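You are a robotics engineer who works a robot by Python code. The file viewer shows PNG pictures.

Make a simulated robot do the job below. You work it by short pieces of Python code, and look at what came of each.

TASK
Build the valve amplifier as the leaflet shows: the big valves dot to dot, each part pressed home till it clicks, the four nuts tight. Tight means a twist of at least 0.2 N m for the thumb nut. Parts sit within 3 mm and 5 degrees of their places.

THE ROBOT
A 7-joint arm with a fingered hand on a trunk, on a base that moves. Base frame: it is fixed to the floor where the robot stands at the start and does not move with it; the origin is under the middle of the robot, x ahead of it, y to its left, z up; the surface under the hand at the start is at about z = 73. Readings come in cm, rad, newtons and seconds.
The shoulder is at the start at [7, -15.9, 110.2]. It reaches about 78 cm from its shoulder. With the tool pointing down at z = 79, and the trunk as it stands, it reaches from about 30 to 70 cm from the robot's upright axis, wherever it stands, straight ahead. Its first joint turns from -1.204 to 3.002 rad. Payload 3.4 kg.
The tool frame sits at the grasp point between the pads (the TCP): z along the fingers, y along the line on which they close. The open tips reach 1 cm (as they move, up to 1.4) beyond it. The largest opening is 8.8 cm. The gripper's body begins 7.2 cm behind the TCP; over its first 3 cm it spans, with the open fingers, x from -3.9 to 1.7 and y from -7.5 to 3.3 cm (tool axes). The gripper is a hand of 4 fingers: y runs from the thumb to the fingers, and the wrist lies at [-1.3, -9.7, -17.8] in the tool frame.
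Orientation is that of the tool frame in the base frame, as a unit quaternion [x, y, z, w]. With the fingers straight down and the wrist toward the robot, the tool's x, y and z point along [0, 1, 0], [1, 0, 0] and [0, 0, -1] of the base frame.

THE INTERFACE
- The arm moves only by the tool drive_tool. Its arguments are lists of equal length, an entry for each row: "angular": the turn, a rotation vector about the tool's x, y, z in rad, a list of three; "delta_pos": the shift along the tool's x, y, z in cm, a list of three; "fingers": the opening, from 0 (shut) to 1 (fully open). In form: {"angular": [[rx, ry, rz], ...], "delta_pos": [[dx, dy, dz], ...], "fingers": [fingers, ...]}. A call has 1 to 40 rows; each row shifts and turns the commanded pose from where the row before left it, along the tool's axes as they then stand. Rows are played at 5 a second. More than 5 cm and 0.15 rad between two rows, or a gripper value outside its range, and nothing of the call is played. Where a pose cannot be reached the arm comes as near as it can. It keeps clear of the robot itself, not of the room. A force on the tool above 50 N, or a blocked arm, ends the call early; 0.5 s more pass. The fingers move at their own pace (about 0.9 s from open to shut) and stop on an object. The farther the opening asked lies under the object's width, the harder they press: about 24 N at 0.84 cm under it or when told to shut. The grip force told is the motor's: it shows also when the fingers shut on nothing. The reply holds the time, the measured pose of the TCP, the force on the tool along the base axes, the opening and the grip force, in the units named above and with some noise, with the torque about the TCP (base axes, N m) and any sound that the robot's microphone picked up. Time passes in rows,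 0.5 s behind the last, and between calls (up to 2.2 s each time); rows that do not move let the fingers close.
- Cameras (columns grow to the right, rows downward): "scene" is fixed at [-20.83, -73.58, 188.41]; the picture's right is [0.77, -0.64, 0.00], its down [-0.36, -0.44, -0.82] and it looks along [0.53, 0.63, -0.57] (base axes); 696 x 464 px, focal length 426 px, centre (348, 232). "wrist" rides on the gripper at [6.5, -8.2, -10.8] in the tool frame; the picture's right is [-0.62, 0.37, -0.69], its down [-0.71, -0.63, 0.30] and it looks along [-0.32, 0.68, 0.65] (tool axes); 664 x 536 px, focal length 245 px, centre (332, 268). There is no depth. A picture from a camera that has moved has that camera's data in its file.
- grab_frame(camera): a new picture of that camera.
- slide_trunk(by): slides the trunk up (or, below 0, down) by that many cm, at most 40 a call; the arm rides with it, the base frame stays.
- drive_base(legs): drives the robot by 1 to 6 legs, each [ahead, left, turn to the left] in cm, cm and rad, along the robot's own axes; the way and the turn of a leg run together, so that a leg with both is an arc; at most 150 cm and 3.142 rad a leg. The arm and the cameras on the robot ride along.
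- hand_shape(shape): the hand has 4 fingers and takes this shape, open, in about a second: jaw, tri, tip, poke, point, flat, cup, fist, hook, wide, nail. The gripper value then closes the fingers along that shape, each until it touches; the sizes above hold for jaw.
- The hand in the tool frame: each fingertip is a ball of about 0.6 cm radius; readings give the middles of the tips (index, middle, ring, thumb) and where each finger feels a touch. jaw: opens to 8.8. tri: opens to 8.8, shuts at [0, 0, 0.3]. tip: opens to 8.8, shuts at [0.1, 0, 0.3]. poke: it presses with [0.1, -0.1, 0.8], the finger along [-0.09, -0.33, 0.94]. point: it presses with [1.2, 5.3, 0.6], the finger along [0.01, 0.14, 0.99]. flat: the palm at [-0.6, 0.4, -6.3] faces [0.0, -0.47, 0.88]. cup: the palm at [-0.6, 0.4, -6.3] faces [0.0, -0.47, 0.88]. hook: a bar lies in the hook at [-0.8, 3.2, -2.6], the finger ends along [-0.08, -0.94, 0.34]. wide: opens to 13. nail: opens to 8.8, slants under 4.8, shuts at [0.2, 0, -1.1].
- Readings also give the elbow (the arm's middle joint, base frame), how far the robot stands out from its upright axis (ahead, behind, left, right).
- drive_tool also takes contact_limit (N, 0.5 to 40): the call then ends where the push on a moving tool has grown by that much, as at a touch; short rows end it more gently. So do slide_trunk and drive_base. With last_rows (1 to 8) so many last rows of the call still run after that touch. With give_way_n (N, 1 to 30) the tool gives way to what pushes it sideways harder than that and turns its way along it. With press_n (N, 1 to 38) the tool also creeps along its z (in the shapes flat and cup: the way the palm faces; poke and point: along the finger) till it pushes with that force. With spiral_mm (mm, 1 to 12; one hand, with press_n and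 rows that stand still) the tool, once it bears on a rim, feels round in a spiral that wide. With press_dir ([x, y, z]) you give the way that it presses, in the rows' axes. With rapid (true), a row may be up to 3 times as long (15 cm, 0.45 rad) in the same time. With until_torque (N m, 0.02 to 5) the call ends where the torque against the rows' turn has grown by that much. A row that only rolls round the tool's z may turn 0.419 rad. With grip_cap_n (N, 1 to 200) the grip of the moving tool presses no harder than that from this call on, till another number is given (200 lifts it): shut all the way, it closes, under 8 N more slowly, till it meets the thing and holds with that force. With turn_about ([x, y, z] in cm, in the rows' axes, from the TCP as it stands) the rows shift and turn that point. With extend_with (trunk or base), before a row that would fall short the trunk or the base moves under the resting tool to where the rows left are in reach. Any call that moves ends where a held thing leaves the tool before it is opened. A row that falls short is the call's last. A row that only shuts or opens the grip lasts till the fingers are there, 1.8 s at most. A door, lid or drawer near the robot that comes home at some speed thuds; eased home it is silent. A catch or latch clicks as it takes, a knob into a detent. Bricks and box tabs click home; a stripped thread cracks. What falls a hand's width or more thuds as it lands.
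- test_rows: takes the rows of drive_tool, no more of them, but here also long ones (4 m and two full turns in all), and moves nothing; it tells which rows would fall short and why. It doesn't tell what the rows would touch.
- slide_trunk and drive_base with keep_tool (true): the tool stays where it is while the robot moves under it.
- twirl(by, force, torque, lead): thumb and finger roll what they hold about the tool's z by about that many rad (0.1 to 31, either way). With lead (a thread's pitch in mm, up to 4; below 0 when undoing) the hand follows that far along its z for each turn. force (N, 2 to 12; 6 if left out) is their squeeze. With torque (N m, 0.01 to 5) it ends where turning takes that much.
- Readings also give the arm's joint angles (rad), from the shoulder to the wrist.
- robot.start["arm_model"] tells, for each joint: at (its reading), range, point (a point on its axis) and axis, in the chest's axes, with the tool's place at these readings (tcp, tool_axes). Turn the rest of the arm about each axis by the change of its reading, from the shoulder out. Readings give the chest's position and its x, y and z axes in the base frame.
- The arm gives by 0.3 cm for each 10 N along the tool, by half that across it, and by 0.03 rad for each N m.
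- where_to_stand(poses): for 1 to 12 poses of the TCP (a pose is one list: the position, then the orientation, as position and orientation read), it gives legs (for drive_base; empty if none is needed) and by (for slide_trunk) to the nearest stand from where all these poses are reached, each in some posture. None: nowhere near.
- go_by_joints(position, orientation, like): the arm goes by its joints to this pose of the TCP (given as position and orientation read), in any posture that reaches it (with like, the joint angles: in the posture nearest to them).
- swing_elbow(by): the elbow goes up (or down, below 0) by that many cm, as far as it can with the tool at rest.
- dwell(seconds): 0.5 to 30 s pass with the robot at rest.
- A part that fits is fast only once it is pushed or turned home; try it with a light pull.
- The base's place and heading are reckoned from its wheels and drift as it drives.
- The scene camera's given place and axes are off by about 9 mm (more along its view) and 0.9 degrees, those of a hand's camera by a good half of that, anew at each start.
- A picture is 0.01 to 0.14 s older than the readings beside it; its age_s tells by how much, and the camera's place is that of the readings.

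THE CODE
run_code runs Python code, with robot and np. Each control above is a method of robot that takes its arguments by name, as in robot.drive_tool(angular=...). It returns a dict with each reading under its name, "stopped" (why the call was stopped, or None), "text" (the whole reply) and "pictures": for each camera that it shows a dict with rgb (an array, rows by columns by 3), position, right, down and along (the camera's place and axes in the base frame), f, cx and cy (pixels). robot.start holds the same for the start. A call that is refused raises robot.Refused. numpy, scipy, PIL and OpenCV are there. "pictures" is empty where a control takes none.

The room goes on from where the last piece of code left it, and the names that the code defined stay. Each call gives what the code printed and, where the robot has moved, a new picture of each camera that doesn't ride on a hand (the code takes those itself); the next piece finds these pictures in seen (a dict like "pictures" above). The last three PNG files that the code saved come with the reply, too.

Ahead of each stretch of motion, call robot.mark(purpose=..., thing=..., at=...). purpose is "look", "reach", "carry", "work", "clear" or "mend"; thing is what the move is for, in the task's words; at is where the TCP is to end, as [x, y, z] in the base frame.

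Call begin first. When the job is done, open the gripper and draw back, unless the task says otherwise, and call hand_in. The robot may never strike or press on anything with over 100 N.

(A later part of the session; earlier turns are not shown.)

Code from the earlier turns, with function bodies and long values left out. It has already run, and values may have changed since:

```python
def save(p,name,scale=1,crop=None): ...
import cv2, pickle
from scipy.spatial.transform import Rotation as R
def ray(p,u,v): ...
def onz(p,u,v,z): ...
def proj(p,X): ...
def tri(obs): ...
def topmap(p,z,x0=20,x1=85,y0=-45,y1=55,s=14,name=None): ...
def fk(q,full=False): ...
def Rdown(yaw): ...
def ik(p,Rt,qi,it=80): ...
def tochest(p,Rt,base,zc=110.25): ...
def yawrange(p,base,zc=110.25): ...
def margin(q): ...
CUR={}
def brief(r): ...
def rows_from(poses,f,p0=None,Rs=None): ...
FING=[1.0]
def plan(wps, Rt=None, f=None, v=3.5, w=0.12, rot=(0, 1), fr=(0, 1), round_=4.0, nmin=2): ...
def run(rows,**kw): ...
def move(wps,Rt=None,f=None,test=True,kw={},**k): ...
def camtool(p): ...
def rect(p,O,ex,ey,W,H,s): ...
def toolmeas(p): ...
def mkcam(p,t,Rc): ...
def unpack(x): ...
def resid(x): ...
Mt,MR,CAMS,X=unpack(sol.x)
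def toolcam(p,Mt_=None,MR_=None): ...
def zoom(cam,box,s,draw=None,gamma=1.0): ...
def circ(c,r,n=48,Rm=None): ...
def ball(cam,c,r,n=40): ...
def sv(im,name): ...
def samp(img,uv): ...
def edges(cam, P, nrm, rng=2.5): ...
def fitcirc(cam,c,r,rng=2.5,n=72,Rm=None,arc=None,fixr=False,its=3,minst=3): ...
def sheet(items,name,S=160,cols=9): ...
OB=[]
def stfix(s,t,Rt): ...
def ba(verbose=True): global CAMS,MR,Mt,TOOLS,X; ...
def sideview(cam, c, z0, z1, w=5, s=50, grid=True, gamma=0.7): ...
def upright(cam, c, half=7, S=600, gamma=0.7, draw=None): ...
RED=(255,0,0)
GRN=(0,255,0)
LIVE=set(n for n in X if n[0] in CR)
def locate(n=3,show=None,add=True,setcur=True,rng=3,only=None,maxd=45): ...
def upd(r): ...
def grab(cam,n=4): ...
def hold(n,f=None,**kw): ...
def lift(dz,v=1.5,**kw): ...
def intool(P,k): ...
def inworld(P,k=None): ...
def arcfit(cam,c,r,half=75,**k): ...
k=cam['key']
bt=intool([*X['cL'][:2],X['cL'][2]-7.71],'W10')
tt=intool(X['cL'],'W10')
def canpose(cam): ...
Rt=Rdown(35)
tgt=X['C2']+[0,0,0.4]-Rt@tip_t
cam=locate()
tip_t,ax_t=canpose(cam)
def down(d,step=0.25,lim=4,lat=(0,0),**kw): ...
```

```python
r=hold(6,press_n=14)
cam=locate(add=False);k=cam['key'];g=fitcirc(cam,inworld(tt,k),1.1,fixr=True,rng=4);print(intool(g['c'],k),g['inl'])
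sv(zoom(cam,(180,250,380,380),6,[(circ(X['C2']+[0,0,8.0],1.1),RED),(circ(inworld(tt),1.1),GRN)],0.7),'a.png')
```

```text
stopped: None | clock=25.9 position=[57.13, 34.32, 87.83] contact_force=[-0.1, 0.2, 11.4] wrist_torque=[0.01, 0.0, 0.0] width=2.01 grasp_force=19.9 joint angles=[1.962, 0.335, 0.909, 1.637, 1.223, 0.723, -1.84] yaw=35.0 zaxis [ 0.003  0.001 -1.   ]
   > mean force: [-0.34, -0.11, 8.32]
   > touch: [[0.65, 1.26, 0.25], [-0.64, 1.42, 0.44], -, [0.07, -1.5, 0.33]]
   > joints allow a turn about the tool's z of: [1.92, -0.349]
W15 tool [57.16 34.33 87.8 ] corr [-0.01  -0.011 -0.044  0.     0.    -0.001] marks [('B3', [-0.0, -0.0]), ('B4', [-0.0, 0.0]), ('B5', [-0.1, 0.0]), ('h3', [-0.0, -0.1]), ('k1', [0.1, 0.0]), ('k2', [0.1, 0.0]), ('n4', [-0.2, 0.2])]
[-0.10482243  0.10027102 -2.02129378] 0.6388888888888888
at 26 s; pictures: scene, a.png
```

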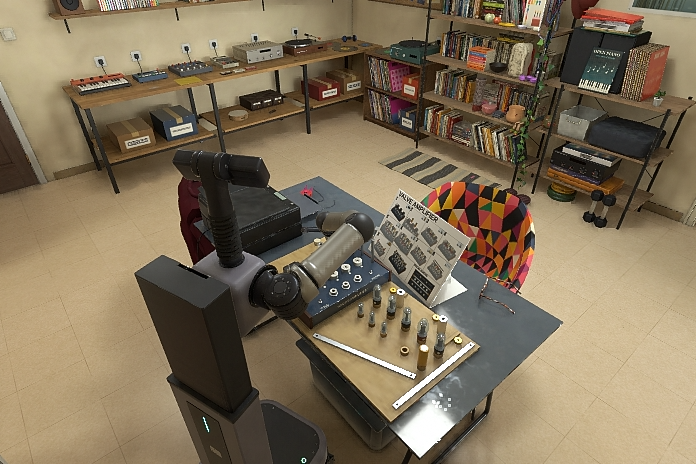

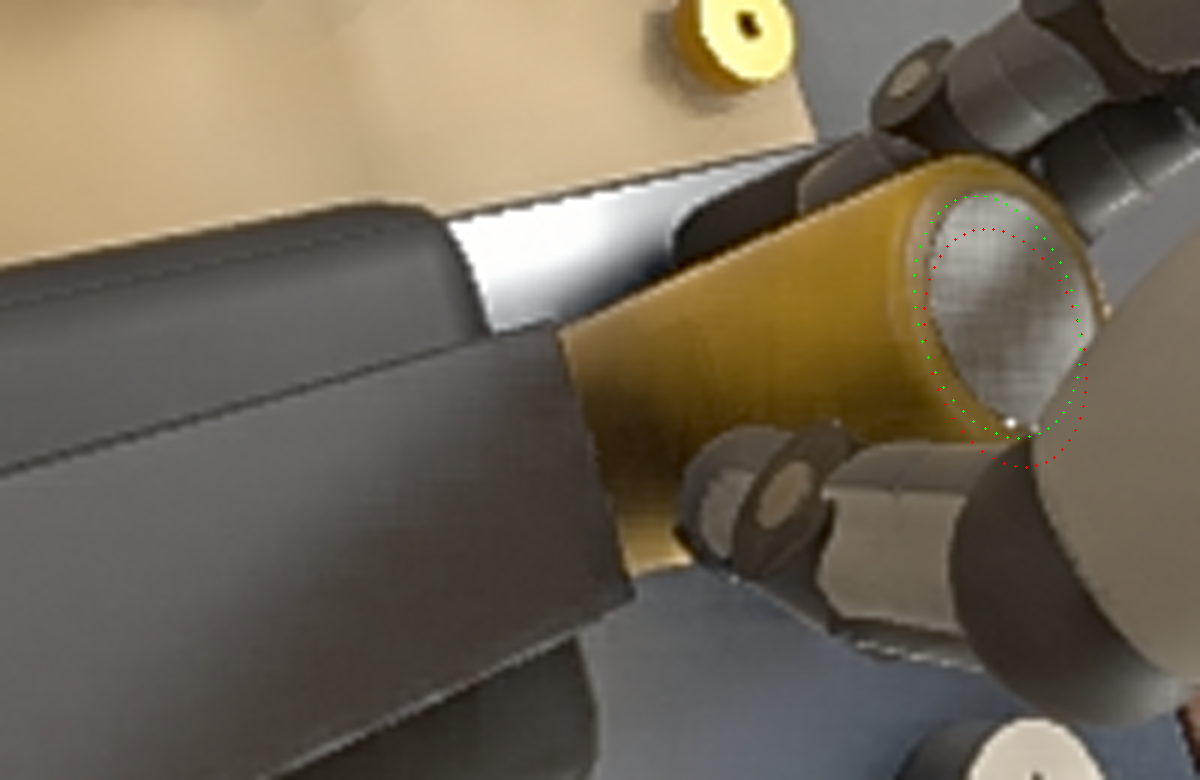

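```python
def press(F,n=6,lat=(0,0),dyaw=0,nl=2,**kw):
    p=CUR['p'].copy()
    poses=[(p+np.r_[np.array(lat)*min(1,(i+1)/nl),0],R.from_euler('z',dyaw*min(1,(i+1)/nl),degrees=True).as_matrix()@CUR['R']) for i in range(n)]
    return run(rows_from(poses,[FING[0]]*n),press_n=F,**kw)
r=press(22,7,lat=(0.05,-0.25),grip_cap_n=30)
cam=locate(add=False);k=cam['key'];g=fitcirc(cam,inworld(tt,k),1.1,fixr=True,rng=4);print(intool(g['c'],k),g['inl'])
sv(zoom(cam,(180,250,380,380),6,[(circ(X['C2']+[0,0,8.0],1.1),RED),(circ(inworld(tt),1.1),GRN)],0.7),'a.png')
```

```text
stopped: None | clock=27.5 position=[57.14, 34.1, 87.22] contact_force=[0.4, -1.0, 20.3] wrist_torque=[0.01, -0.03, -0.01] width=2.0 grasp_force=23.9 joint angles=[1.951, 0.339, 0.901, 1.641, 1.192, 0.712, -1.815] yaw=34.8 zaxis [ 0.011  0.008 -1.   ]
   > mean force: [-0.39, -0.22, 17.22]
   > touch: [[0.76, 1.23, 0.31], [-0.56, 1.41, 0.45], -, [-0.03, -1.49, 0.15]]
   > joints allow a turn about the tool's z of: [1.92, -0.349]
   > heard: snap
W16 tool [57.21 34.1  87.31] corr [ 0.048 -0.152  0.015 -0.    -0.    -0.   ] marks [('B3', [0.1, -0.0]), ('B4', [0.0, 0.0]), ('B5', [-0.0, 0.1]), ('h3', [-0.1, -0.1]), ('k1', [0.1, 0.1]), ('k2', [0.1, 0.0]), ('n4', [-0.2, 0.2])]
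[ 0.09933116  0.13320339 -2.01928122] 0.4027777777777778
at 28 s; pictures: scene, a.png
```

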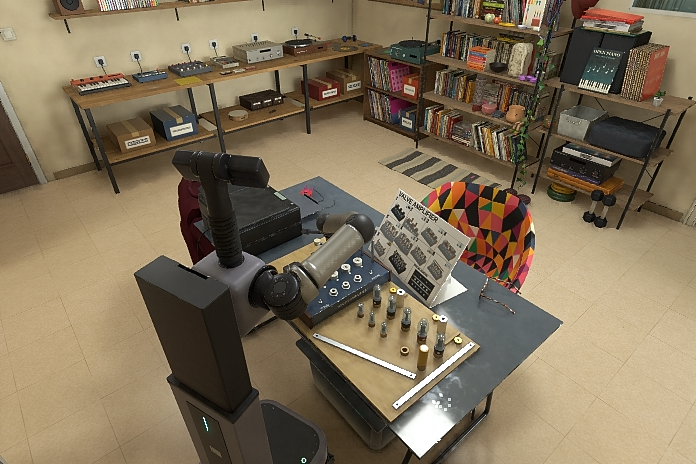

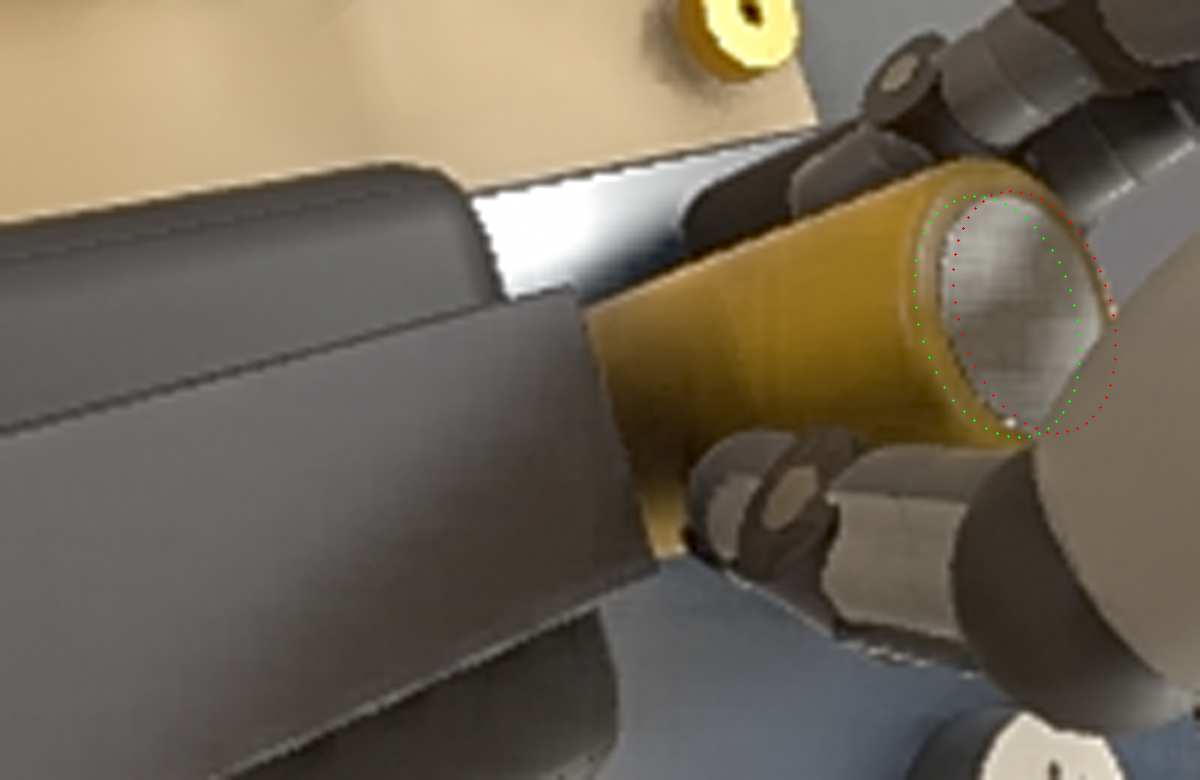

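```python
def rel(steps,f=None,**kw):
    # steps: list of world shifts, one per row
    n=len(steps);f=[FING[0]]*n if f is None else f
    return run(dict(angular=[[0,0,0]]*n,delta_pos=[(CUR['R'].T@np.array(s,float)).tolist() for s in steps],fingers=[float(a) for a in f]),**kw)
r=rel([(0,0,0.4),(0,0,0.4),(0,0,0),(0,0,0)])
```

```text
stopped: None | clock=28.4 position=[57.12, 34.09, 87.26] contact_force=[-1.4, 0.0, 8.7] wrist_torque=[0.0, 0.0, 0.01] width=2.0 grasp_force=23.7 joint angles=[1.958, 0.342, 0.899, 1.649, 1.194, 0.714, -1.813] yaw=34.8 zaxis [ 0.008  0.007 -1.   ]
   > mean force: [-0.71, -0.4, 9.82]
   > touch: [[0.65, 1.28, 0.33], [-0.53, 1.38, 0.44], -, [-0.01, -1.5, 0.18]]
   > joints allow a turn about the tool's z of: [1.92, -0.349]
at 28 s; pictures: scene
```

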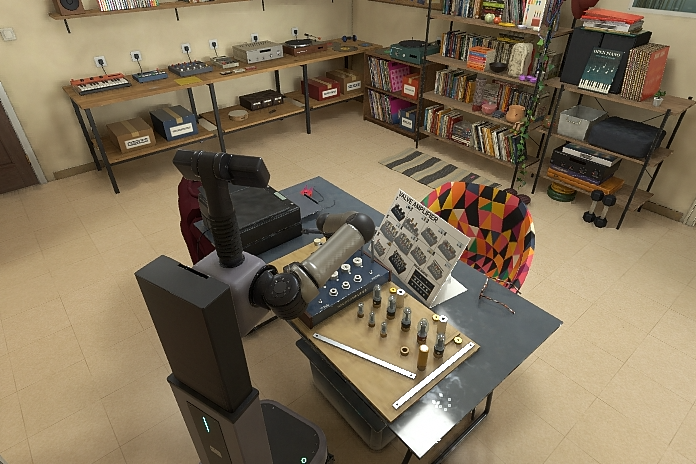

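```python
r=rel([(0,0,0.45),(0,0,0.45),(0,0,0),(0,0,0),(0,0,0)])
```

```text
stopped: None | clock=29.5 position=[57.21, 34.07, 87.47] contact_force=[-0.3, 1.5, -3.6] wrist_torque=[0.0, -0.02, -0.01] width=1.98 grasp_force=24.4 joint angles=[1.967, 0.344, 0.899, 1.653, 1.215, 0.717, -1.829] yaw=34.8 zaxis [-0.001 -0.002 -1.   ]
   > mean force: [-0.33, 1.43, -3.08]
   > touch: [[0.67, 1.32, 0.3], [-0.53, 1.36, 0.4], -, [0.0, -1.41, 0.2]]
   > joints allow a turn about the tool's z of: [1.92, -0.349]
at 30 s; pictures: scene
```

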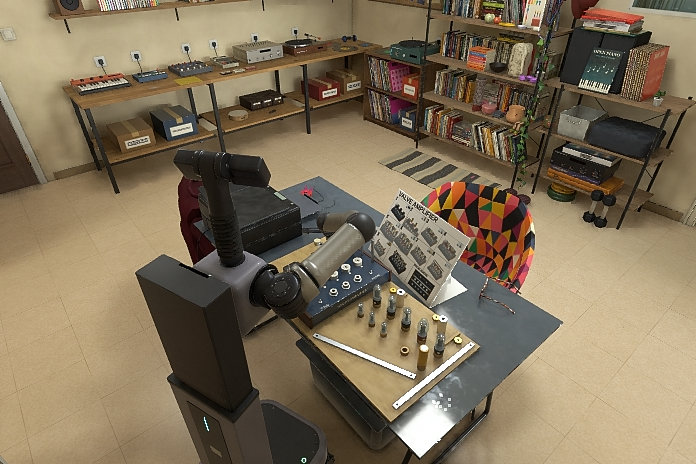

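```python
def cat(*rs): return {k:sum((r[k] for r in rs),[]) for k in ('angular','delta_pos','fingers')}
def still(n,f): return dict(angular=[[0,0,0]]*n,delta_pos=[[0,0,0]]*n,fingers=[float(f)]*n)
def check(rows):
    t=robot.test_rows(**rows)
    if t.get('would fall short'): print('TEST:',t['text']);raise Exception('test failed')
def report(tgt,Rt): print('   err',np.round(CUR['p']-np.array(tgt),2),'rot err',np.round(R.from_matrix(CUR['R']@Rt.T).as_rotvec(),3))
robot.mark(purpose='clear',thing='capacitor can',at=[57.2,34.1,93])
FING[0]=0.44
p=CUR['p'].copy();tgt=np.array([50.65,-20.75,87.5]);Rt=Rdown(-20)
a=cat(still(1,0.44),plan([p+[0,0,4.5]],None,0.46,v=2.5))
check(a);run(a)
robot.mark(purpose='reach',thing='second capacitor can',at=[50.65,-20.75,81.7])
move([(57,30,96),(56,5,94),(51,-19,92),tgt],Rt,0.55,v=4.4,rot=(0.05,0.9))
cam=locate(show='b.png');save(cam,'w.png',2);print(CUR['r']['elbow'])
```

```text
stopped: None | clock=32.3 position=[57.15, 33.79, 92.19] contact_force=[0.0, 0.3, -0.3] wrist_torque=[-0.01, -0.02, 0.01] width=4.02 grasp_force=0.1 joint angles=[2.063, 0.374, 0.934, 1.672, 1.356, 0.763, -1.937] yaw=34.9 zaxis [ 0.  0. -1.]
   > joints allow a turn about the tool's z of: [1.92, -0.524]
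stopped: None | clock=37.0 position=[50.99, -20.68, 87.46] contact_force=[0.4, 0.5, -0.8] wrist_torque=[-0.01, 0.03, 0.02] width=4.65 grasp_force=0.1 joint angles=[2.36, 2.337, 1.007, 2.204, 0.789, 1.388, -2.524] yaw=-19.8 zaxis [ 0.002 -0.003 -1.   ]
   > joints allow a turn about the tool's z of: [5.585, -0.349]
   rows 17 err [ 0.34  0.07 -0.04] rot err [-0.003 -0.002  0.004]
W17 tool [ 51.02 -20.67  87.53] corr [ 0.013 -0.045 -0.016 -0.    -0.    -0.001] marks [('cR', [-0.2, -0.1]), ('h2', [0.2, 0.1]), ('n2', [0.0, 0.0]), ('n3', [0.1, 0.2])]
[13.84, -24.36, 96.78]
at 37 s; pictures: scene, b.png, w.png
```

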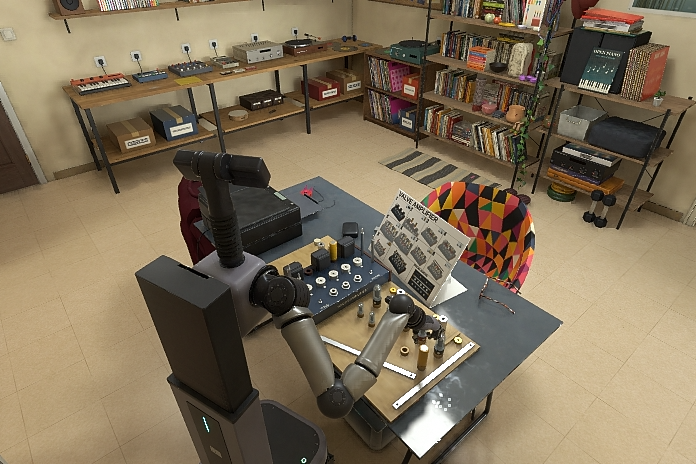

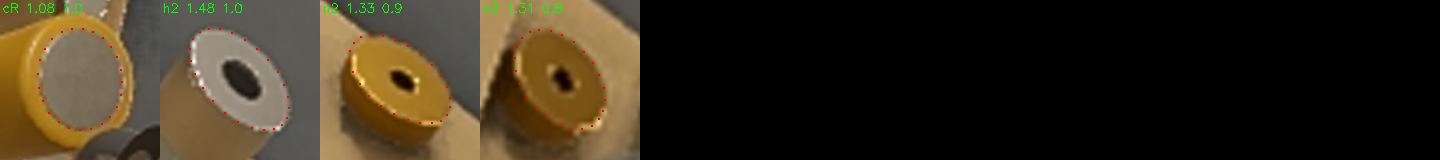

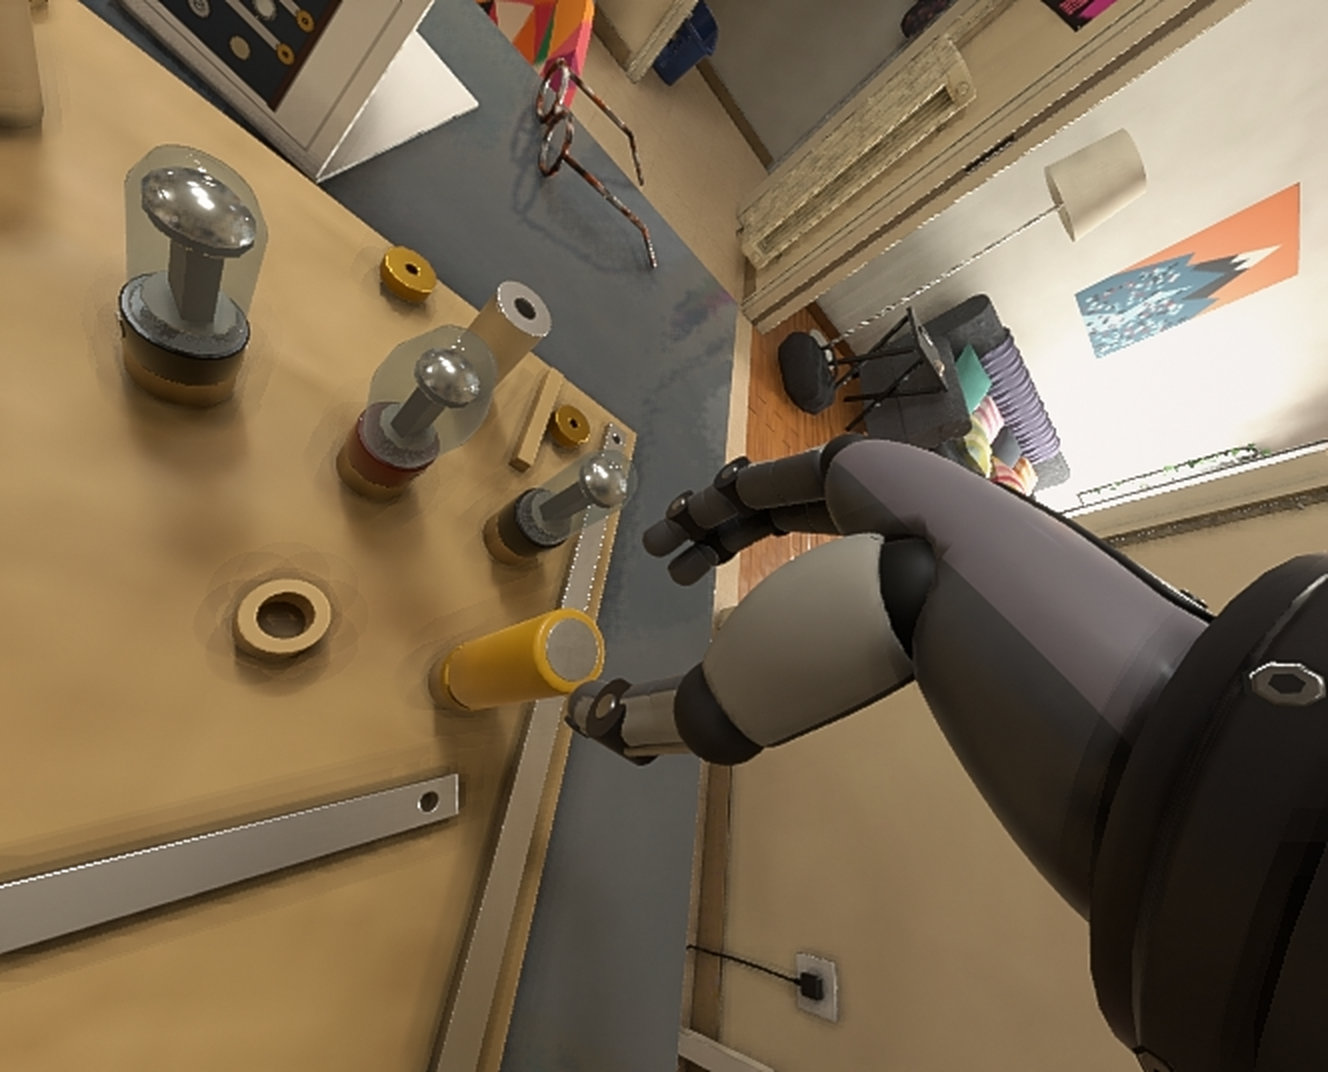

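```python
print('post back far',tri([(CAMS['W2'],541/2,329/2),(CAMS['W0'],366/2,162/2),(CAMS['W1'],671/2,564/2)]))
print('post front far',tri([(CAMS['W2'],610/2,430/2),(CAMS['W0'],439/2,246/2),(CAMS['W1'],703/2,629/2),(CAMS['W13'],919/2,799/2)]))
print('shoulder',tri([(CAMS['W2'],588/2,442/2),(CAMS['W0'],427/2,264/2),(CAMS['W13'],875/2,797/2)]))
ba(False);CUR['p'],CUR['R']=[a.copy() for a in TOOLS[cam['key']]];print(X['cR'])
Rt=Rdown(-20);tgt=np.r_[X['cR'][:2],81.6]
move([tgt],Rt,0.55,v=2.5)
camg=locate();print('offset',intool(X['cR'],camg['key']))
```

```text
post back far (array([68.36426868, 29.49871623, 93.68003626]), [array([-0.3,  0.3]), array([-0.2,  0.1]), array([ 0.4, -0.2])])
post front far (array([68.52396268, 23.17726585, 93.59587645]), [array([-0.1,  0.1]), array([-0.6,  0.8]), array([ 0.6, -1. ]), array([0.3, 1.3])])
shoulder (array([68.54422971, 23.29849259, 91.69091228]), [array([0.3, 0.3]), array([-0.2, -0.3]), array([-0.3, -0.1])])
mount [-0.352  -0.0782  0.1602  0.0052  0.0038 -0.0065] sd [0.0625 0.0925 0.1055 0.0016 0.0017 0.0013] cost 17.8 n 172 stances {0: array([-0.074, -0.022,  0.004])}
outliers []
[ 50.66222413 -20.75809745  83.76468788]
stopped: None | clock=38.2 position=[50.58, -20.58, 81.64] contact_force=[-0.5, 0.3, 0.4] wrist_torque=[0.02, 0.02, -0.02] width=4.65 grasp_force=0.1 joint angles=[2.196, 2.316, 0.897, 2.159, 0.703, 1.154, -2.391] yaw=-20.1 zaxis [-0.    -0.003 -1.   ]
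   > joints allow a turn about the tool's z of: [1.571, -0.349]
   rows 4 err [-0.08  0.18  0.04] rot err [-0.003  0.    -0.002]
W18 tool [ 50.63 -20.63  81.69] corr [ 0.039  0.004 -0.012  0.    -0.    -0.   ] marks [('cR', [-0.4, -0.4]), ('h2', [0.3, 0.1]), ('n2', [-0.1, -0.1]), ('n3', [-0.1, 0.2])]
offset [-0.11378615  0.07523583 -2.07338157]
at 38 s; pictures: scene
```

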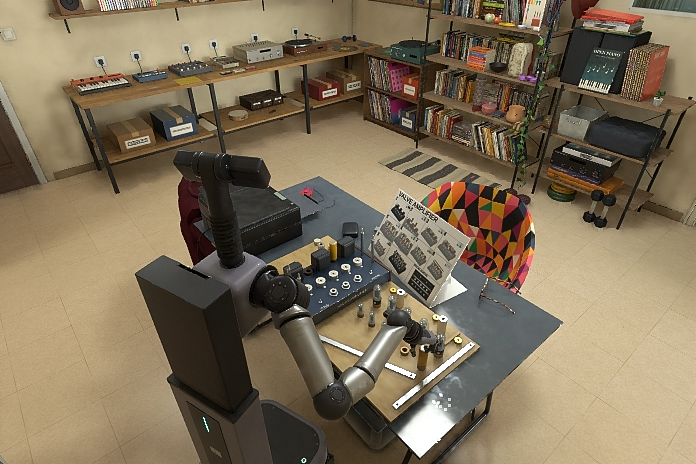

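```python
r=hold(2,0.0,grip_cap_n=24);LIVE.discard('cR')
kg=camg['key'];bt=intool([*X['cR'][:2],X['cR'][2]-7.71],kg);tt=intool(X['cR'],kg)
tip_t=intool([*X['cR'][:2],X['cR'][2]-9.0],kg)
Rt=Rdown(45);tgt=X['C1']+[0,0,3.0]-Rt@tip_t
robot.mark(purpose='carry',thing='second capacitor can',at=[45.1,33.8,87.5])
p=CUR['p'].copy()
a=plan([p+[0,0,12],(55,3,98),(47,30,98),tgt+[0,0,4],tgt],Rt,v=4.2,rot=(0.15,0.9));check(a);run(a);report(tgt,Rt)
cam=locate(show='b.png');save(cam,'w.png',2);tip_t,ax_t=canpose(cam);print('tip',inworld(tip_t),'socket',X['C1'])
```

```text
stopped: None | clock=40.0 position=[50.58, -20.57, 81.64] contact_force=[0.1, 0.5, 0.9] wrist_torque=[-0.04, -0.01, -0.03] width=2.14 grasp_force=16.8 joint angles=[2.196, 2.316, 0.897, 2.159, 0.703, 1.154, -2.391] yaw=-20.1 zaxis [-0.    -0.003 -1.   ]
   > mean force: [0.02, -0.03, 0.17]
   > touch: [[0.6, 1.14, 0.35], [-0.74, 1.39, 0.27], -, [0.03, -1.49, 0.22]]
   > joints allow a turn about the tool's z of: [1.571, -0.349]
stopped: None | clock=45.5 position=[44.83, 33.62, 91.7] contact_force=[-0.3, 0.0, -1.0] wrist_torque=[0.02, -0.02, -0.02] width=1.93 grasp_force=23.9 joint angles=[1.979, 0.478, 1.138, 2.084, 1.1, 0.967, -1.752] yaw=45.1 zaxis [-0.004 -0.    -1.   ]
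   > touch: [[0.61, 1.18, 0.35], [-0.69, 1.37, 0.41], -, [0.03, -1.43, 0.16]]
   > joints allow a turn about the tool's z of: [5.934, -0.698]
   err [-0.12 -0.15  0.15] rot err [-0.     0.004  0.001]
W19 tool [44.93 33.66 91.72] corr [ 0.072  0.026  0.019  0.001 -0.001 -0.001] marks [('B1', [0.0, -0.1]), ('B2', [-0.1, -0.1]), ('B3', [-0.1, 0.1]), ('B4', [0.0, 0.1]), ('h3', [0.1, 0.0]), ('k1', [0.2, -0.1]), ('k2', [0.1, -0.0]), ('s2', [0.2, -0.2]), ('s3', [-0.0, 0.1])]
in hand [-0.16 -0.    5.64] 0.38 [-0.03  0.12 -2.07] 0.43
tip [45.015254   33.51435745 84.78396744] socket [45.06966995 33.75559164 81.62667375]
at 46 s; pictures: scene, b.png, w.png
```

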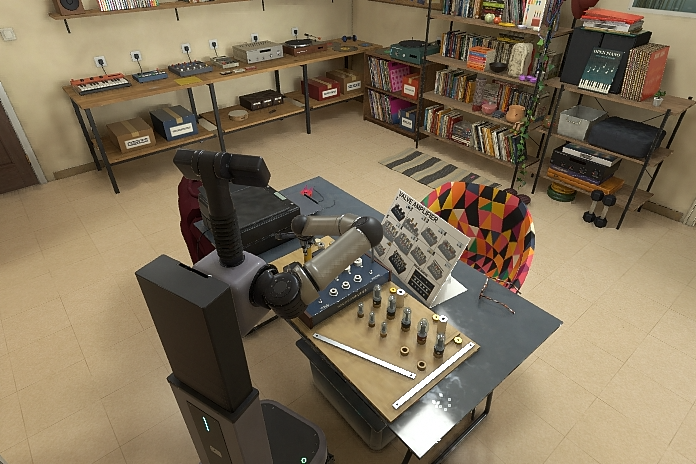

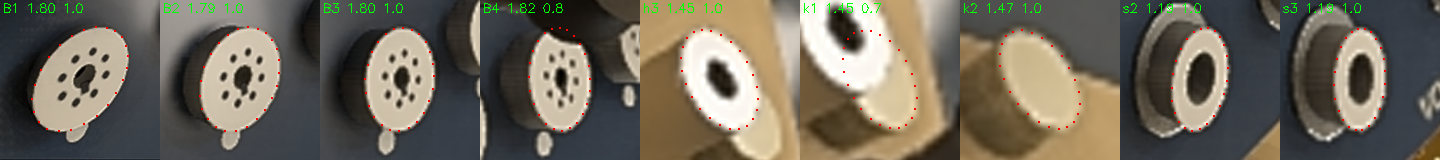

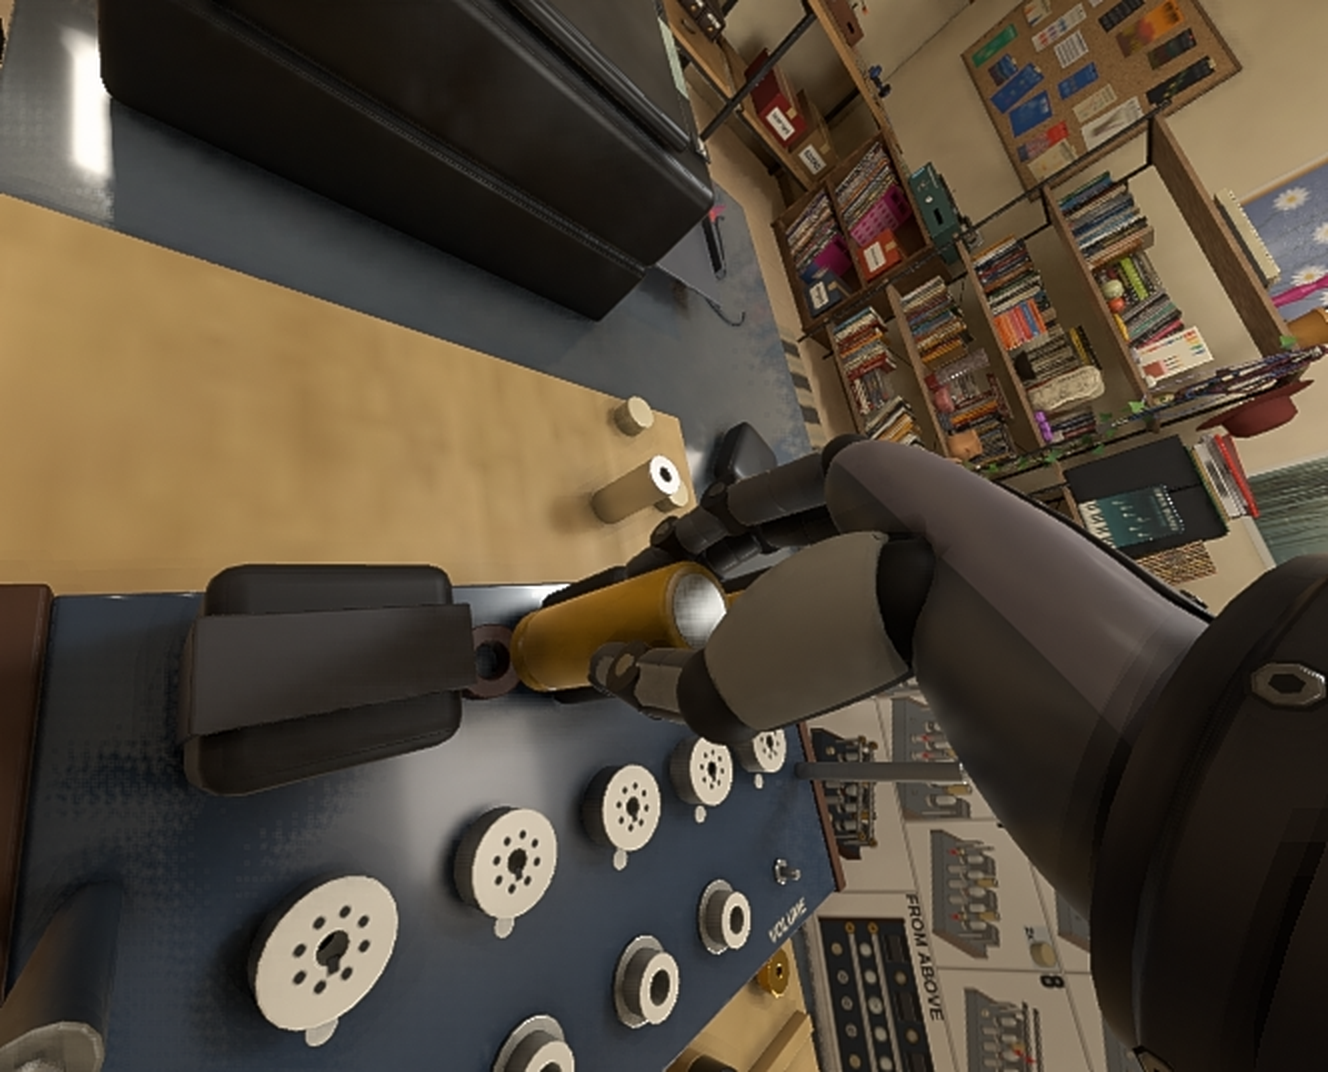

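```python
k=cam['key']
OB[:]=[o for o in OB if not(o[0]==k and o[1]=='k1')]
f=arcfit(cam,inworld(bt,k),1.5,fixr=True,rng=2.5);g=fitcirc(cam,inworld(tt+[-.1,0,0],k),1.1,fixr=True,arc=(60,300))
f1=fitcirc(cam,X['C1'],0.85,2,minst=2);print(f1['c'],f1['r'],f1['inl'],X['C1'],intool(f['c'],k),intool(g['c'],k),g['inl'])
sv(zoom(cam,(215,265,375,365),8,[(circ(X['C1'],1.55),RED),(circ(X['C1'],.85),RED),(circ(f['c'],1.5),GRN),(circ(g['c'],1.1),GRN)],0.7),'a.png')
```

```text
[45.05799433 33.77537145 81.62667375] 0.8563399331911471 0.8194444444444444 [45.06966995 33.75559164 81.62667375] [-0.16255693 -0.00174203  5.63655427] [-0.10272454  0.16390594 -2.07322052] 0.3055555555555556
at 46 s; pictures: a.png
```

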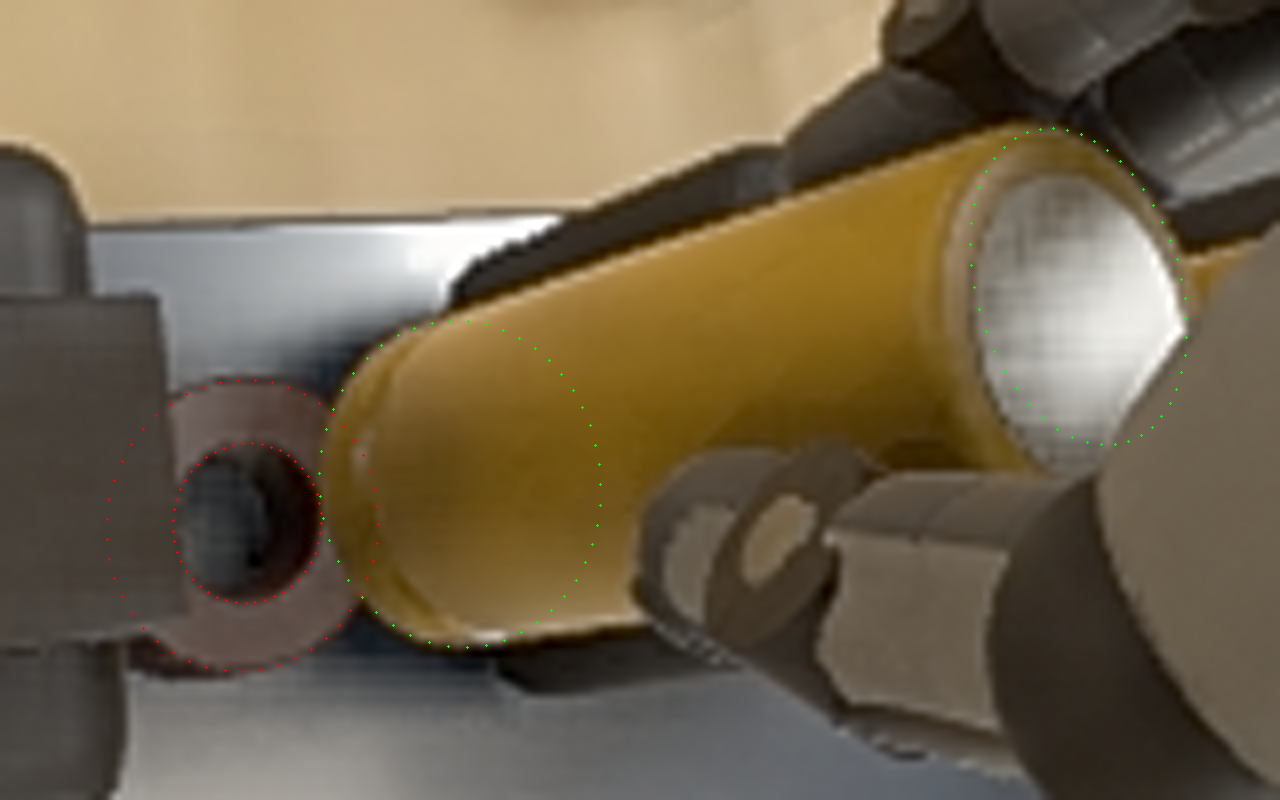

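```python
OB.append((k,'C1',f1['uv'],0.2))
tip_t=np.array([-0.14,0,6.95]);Rt=Rdown(45);tgt=X['C1']+[0,0,0.3]-Rt@tip_t
move([tgt],Rt,v=1.5)
cam=locate();e=X['C1']-inworld(tip_t);print('tip error',e)
robot.mark(purpose='work',thing='second capacitor can',at=[45.0,33.85,87.3])
r=down(1.6,lim=4,lat=e[:2]*0.8)
```

```text
stopped: None | clock=46.5 position=[44.97, 33.77, 88.84] contact_force=[0.1, 0.2, -0.1] wrist_torque=[-0.03, -0.01, -0.02] width=1.9 grasp_force=24.4 joint angles=[1.906, 0.464, 1.112, 2.07, 1.0, 0.956, -1.707] yaw=45.1 zaxis [-0.004 -0.    -1.   ]
   > touch: [[0.49, 1.17, 0.29], [-0.68, 1.43, 0.37], -, [-0.04, -1.52, 0.22]]
   > joints allow a turn about the tool's z of: [5.411, -0.524]
   rows 2 err [-0.   -0.08 -0.04] rot err [-0.     0.004  0.001]
W20 tool [45.   33.75 88.91] corr [ 0.047 -0.05  -0.003  0.    -0.    -0.   ] marks [('B1', [0.1, 0.0]), ('B2', [-0.1, 0.1]), ('B3', [-0.1, 0.1]), ('B4', [-0.0, 0.1]), ('B5', [0.0, 0.0]), ('h3', [0.1, -0.0]), ('k2', [0.2, -0.0]), ('s2', [0.1, -0.2]), ('s3', [-0.1, 0.0])]
tip error [-0.00569265  0.10746229 -0.3323922 ]
stopped: stopped in row 6: the force on the tool changed by as much as was asked; the commanded pose now lies on the row's line, as far along as the tool got | clock=48.3 position=[44.93, 33.82, 88.03] contact_force=[0.1, 0.9, -2.2] wrist_torque=[0.0, 0.05, 0.01] width=1.91 grasp_force=23.8 joint angles=[1.894, 0.452, 1.1, 2.063, 0.977, 0.951, -1.689] yaw=45.1 zaxis [-0.004 -0.    -1.   ]
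   > touch: [[0.62, 1.25, 0.35], [-0.69, 1.45, 0.38], -, [-0.01, -1.56, 0.17]]
   > joints allow a turn about the tool's z of: [5.411, -0.524]
   > stopped in row 6: the force on the tool changed by as much as was asked; the commanded pose now lies on the row's line, as far along as the tool got
at 48 s; pictures: scene
```

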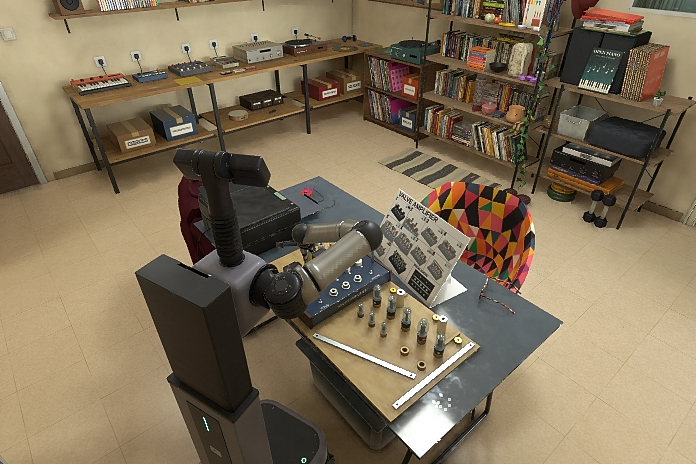

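```python
r=press(21,9,lat=(0.08,-0.1),nl=4)
cam=locate(add=False)
sv(zoom(cam,(180,250,380,380),6,[(circ(X['C1']+[0,0,7.9],1.1),RED)],0.7),'a.png')
```

```text
stopped: None | clock=50.3 position=[44.92, 33.83, 87.17] contact_force=[-3.5, 1.2, 19.1] wrist_torque=[-0.04, 0.05, -0.01] width=2.0 grasp_force=23.8 joint angles=[1.871, 0.445, 1.084, 2.051, 0.934, 0.934, -1.669] yaw=45.1 zaxis [ 0.002  0.01  -1.   ]
   > mean force: [-2.39, 0.9, 16.34]
   > touch: [[0.66, 1.15, 0.16], [-0.66, 1.38, 0.31], -, [0.01, -1.49, 0.25]]
   > joints allow a turn about the tool's z of: [5.411, -0.524]
   > heard: snap
W21 tool [44.94 33.99 87.26] corr [ 0.019  0.091  0.023 -0.    -0.     0.001] marks [('B1', [0.1, -0.1]), ('B2', [-0.1, -0.0]), ('B3', [-0.0, 0.1]), ('B4', [0.0, 0.0]), ('B5', [0.1, -0.0]), ('h3', [-0.1, -0.2]), ('k2', [-0.0, 0.0]), ('s2', [0.2, -0.2]), ('s3', [-0.0, 0.1])]
at 50 s; pictures: scene, a.png
```

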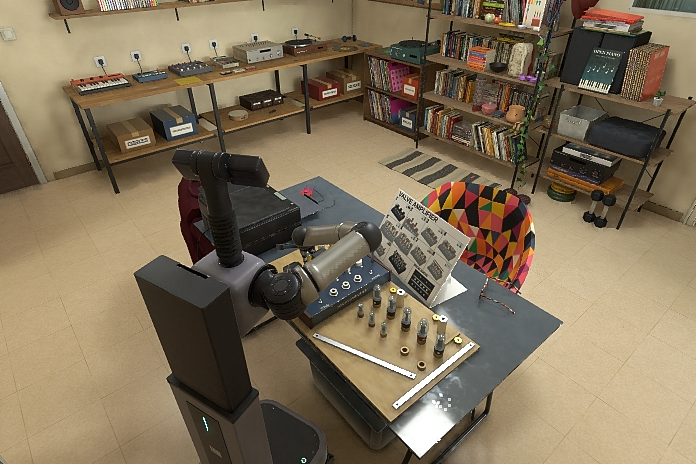

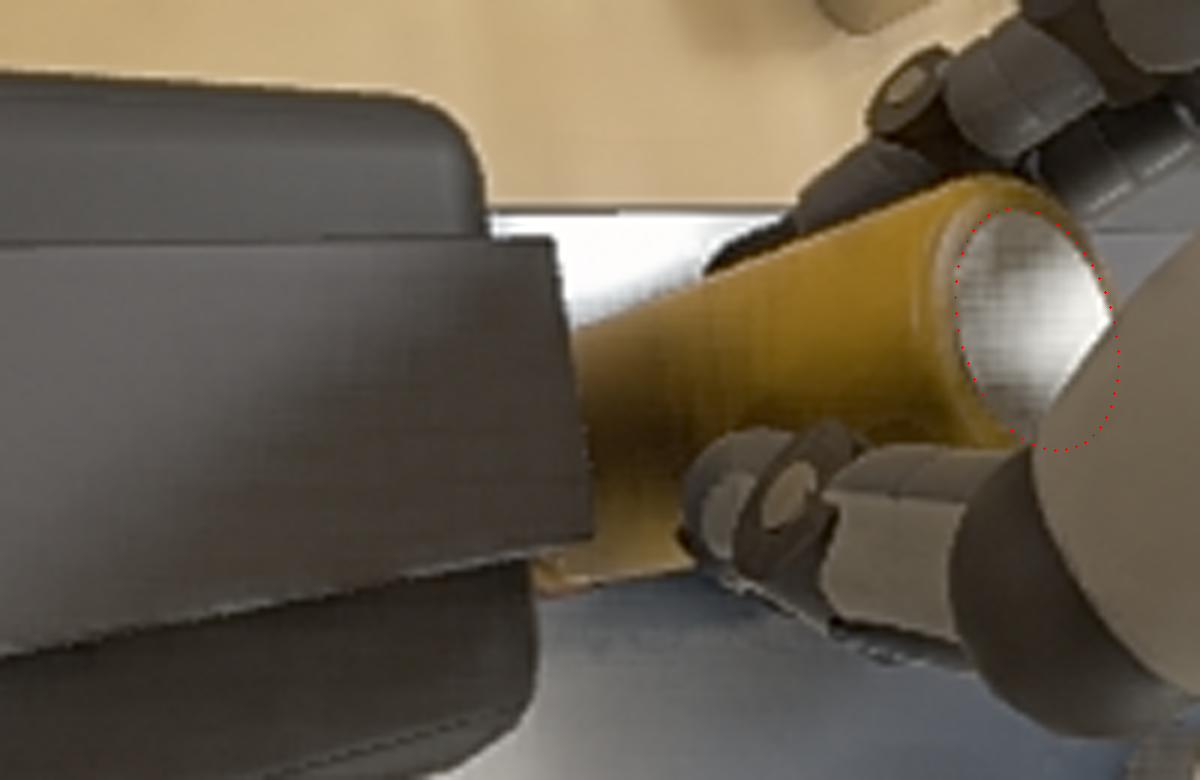

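```python
ba(False)
V={'V1':[58.3,9.0],'V2':[58.4,1.5],'V3':[58.55,-5.9],'V4':[58.7,-13.3],'V5':[58.8,-20.7]}
def vs(n,keys,hh=5.5,S=520,zc=79,dr=None):
    out=[]
    for k in keys:
        im,vc=upright(CAMS[k],[*V[n],zc],(2.8,hh),S,gamma=0.6,draw=dr);d=CAMS[k]['position'][:2]-V[n]
        cv2.putText(im,'%s %s az%.0f'%(n,k,np.degrees(np.arctan2(d[1],d[0]))%360),(2,12),0,0.45,(0,0,255),1);out.append(im)
    return np.hstack(out)
sv(np.vstack([vs('V4',['W0','W2','W4','W10','W17','W18']),vs('V5',['W2','W3','W4','W10','W17','W18'])]),'a.png')
sv(np.vstack([vs('V2',['W0','W2','W3','W4','W12','W10']),vs('V3',['W2','W3','W4','W10','W17','W18'])]),'b.png')
```

```text
mount [-0.3592 -0.095   0.159   0.0054  0.0042 -0.0063] sd [0.0549 0.0781 0.0965 0.0015 0.0014 0.0012] cost 21.6 n 216 stances {0: array([-0.096, -0.012,  0.004])}
outliers []
at 50 s; pictures: a.png, b.png
```

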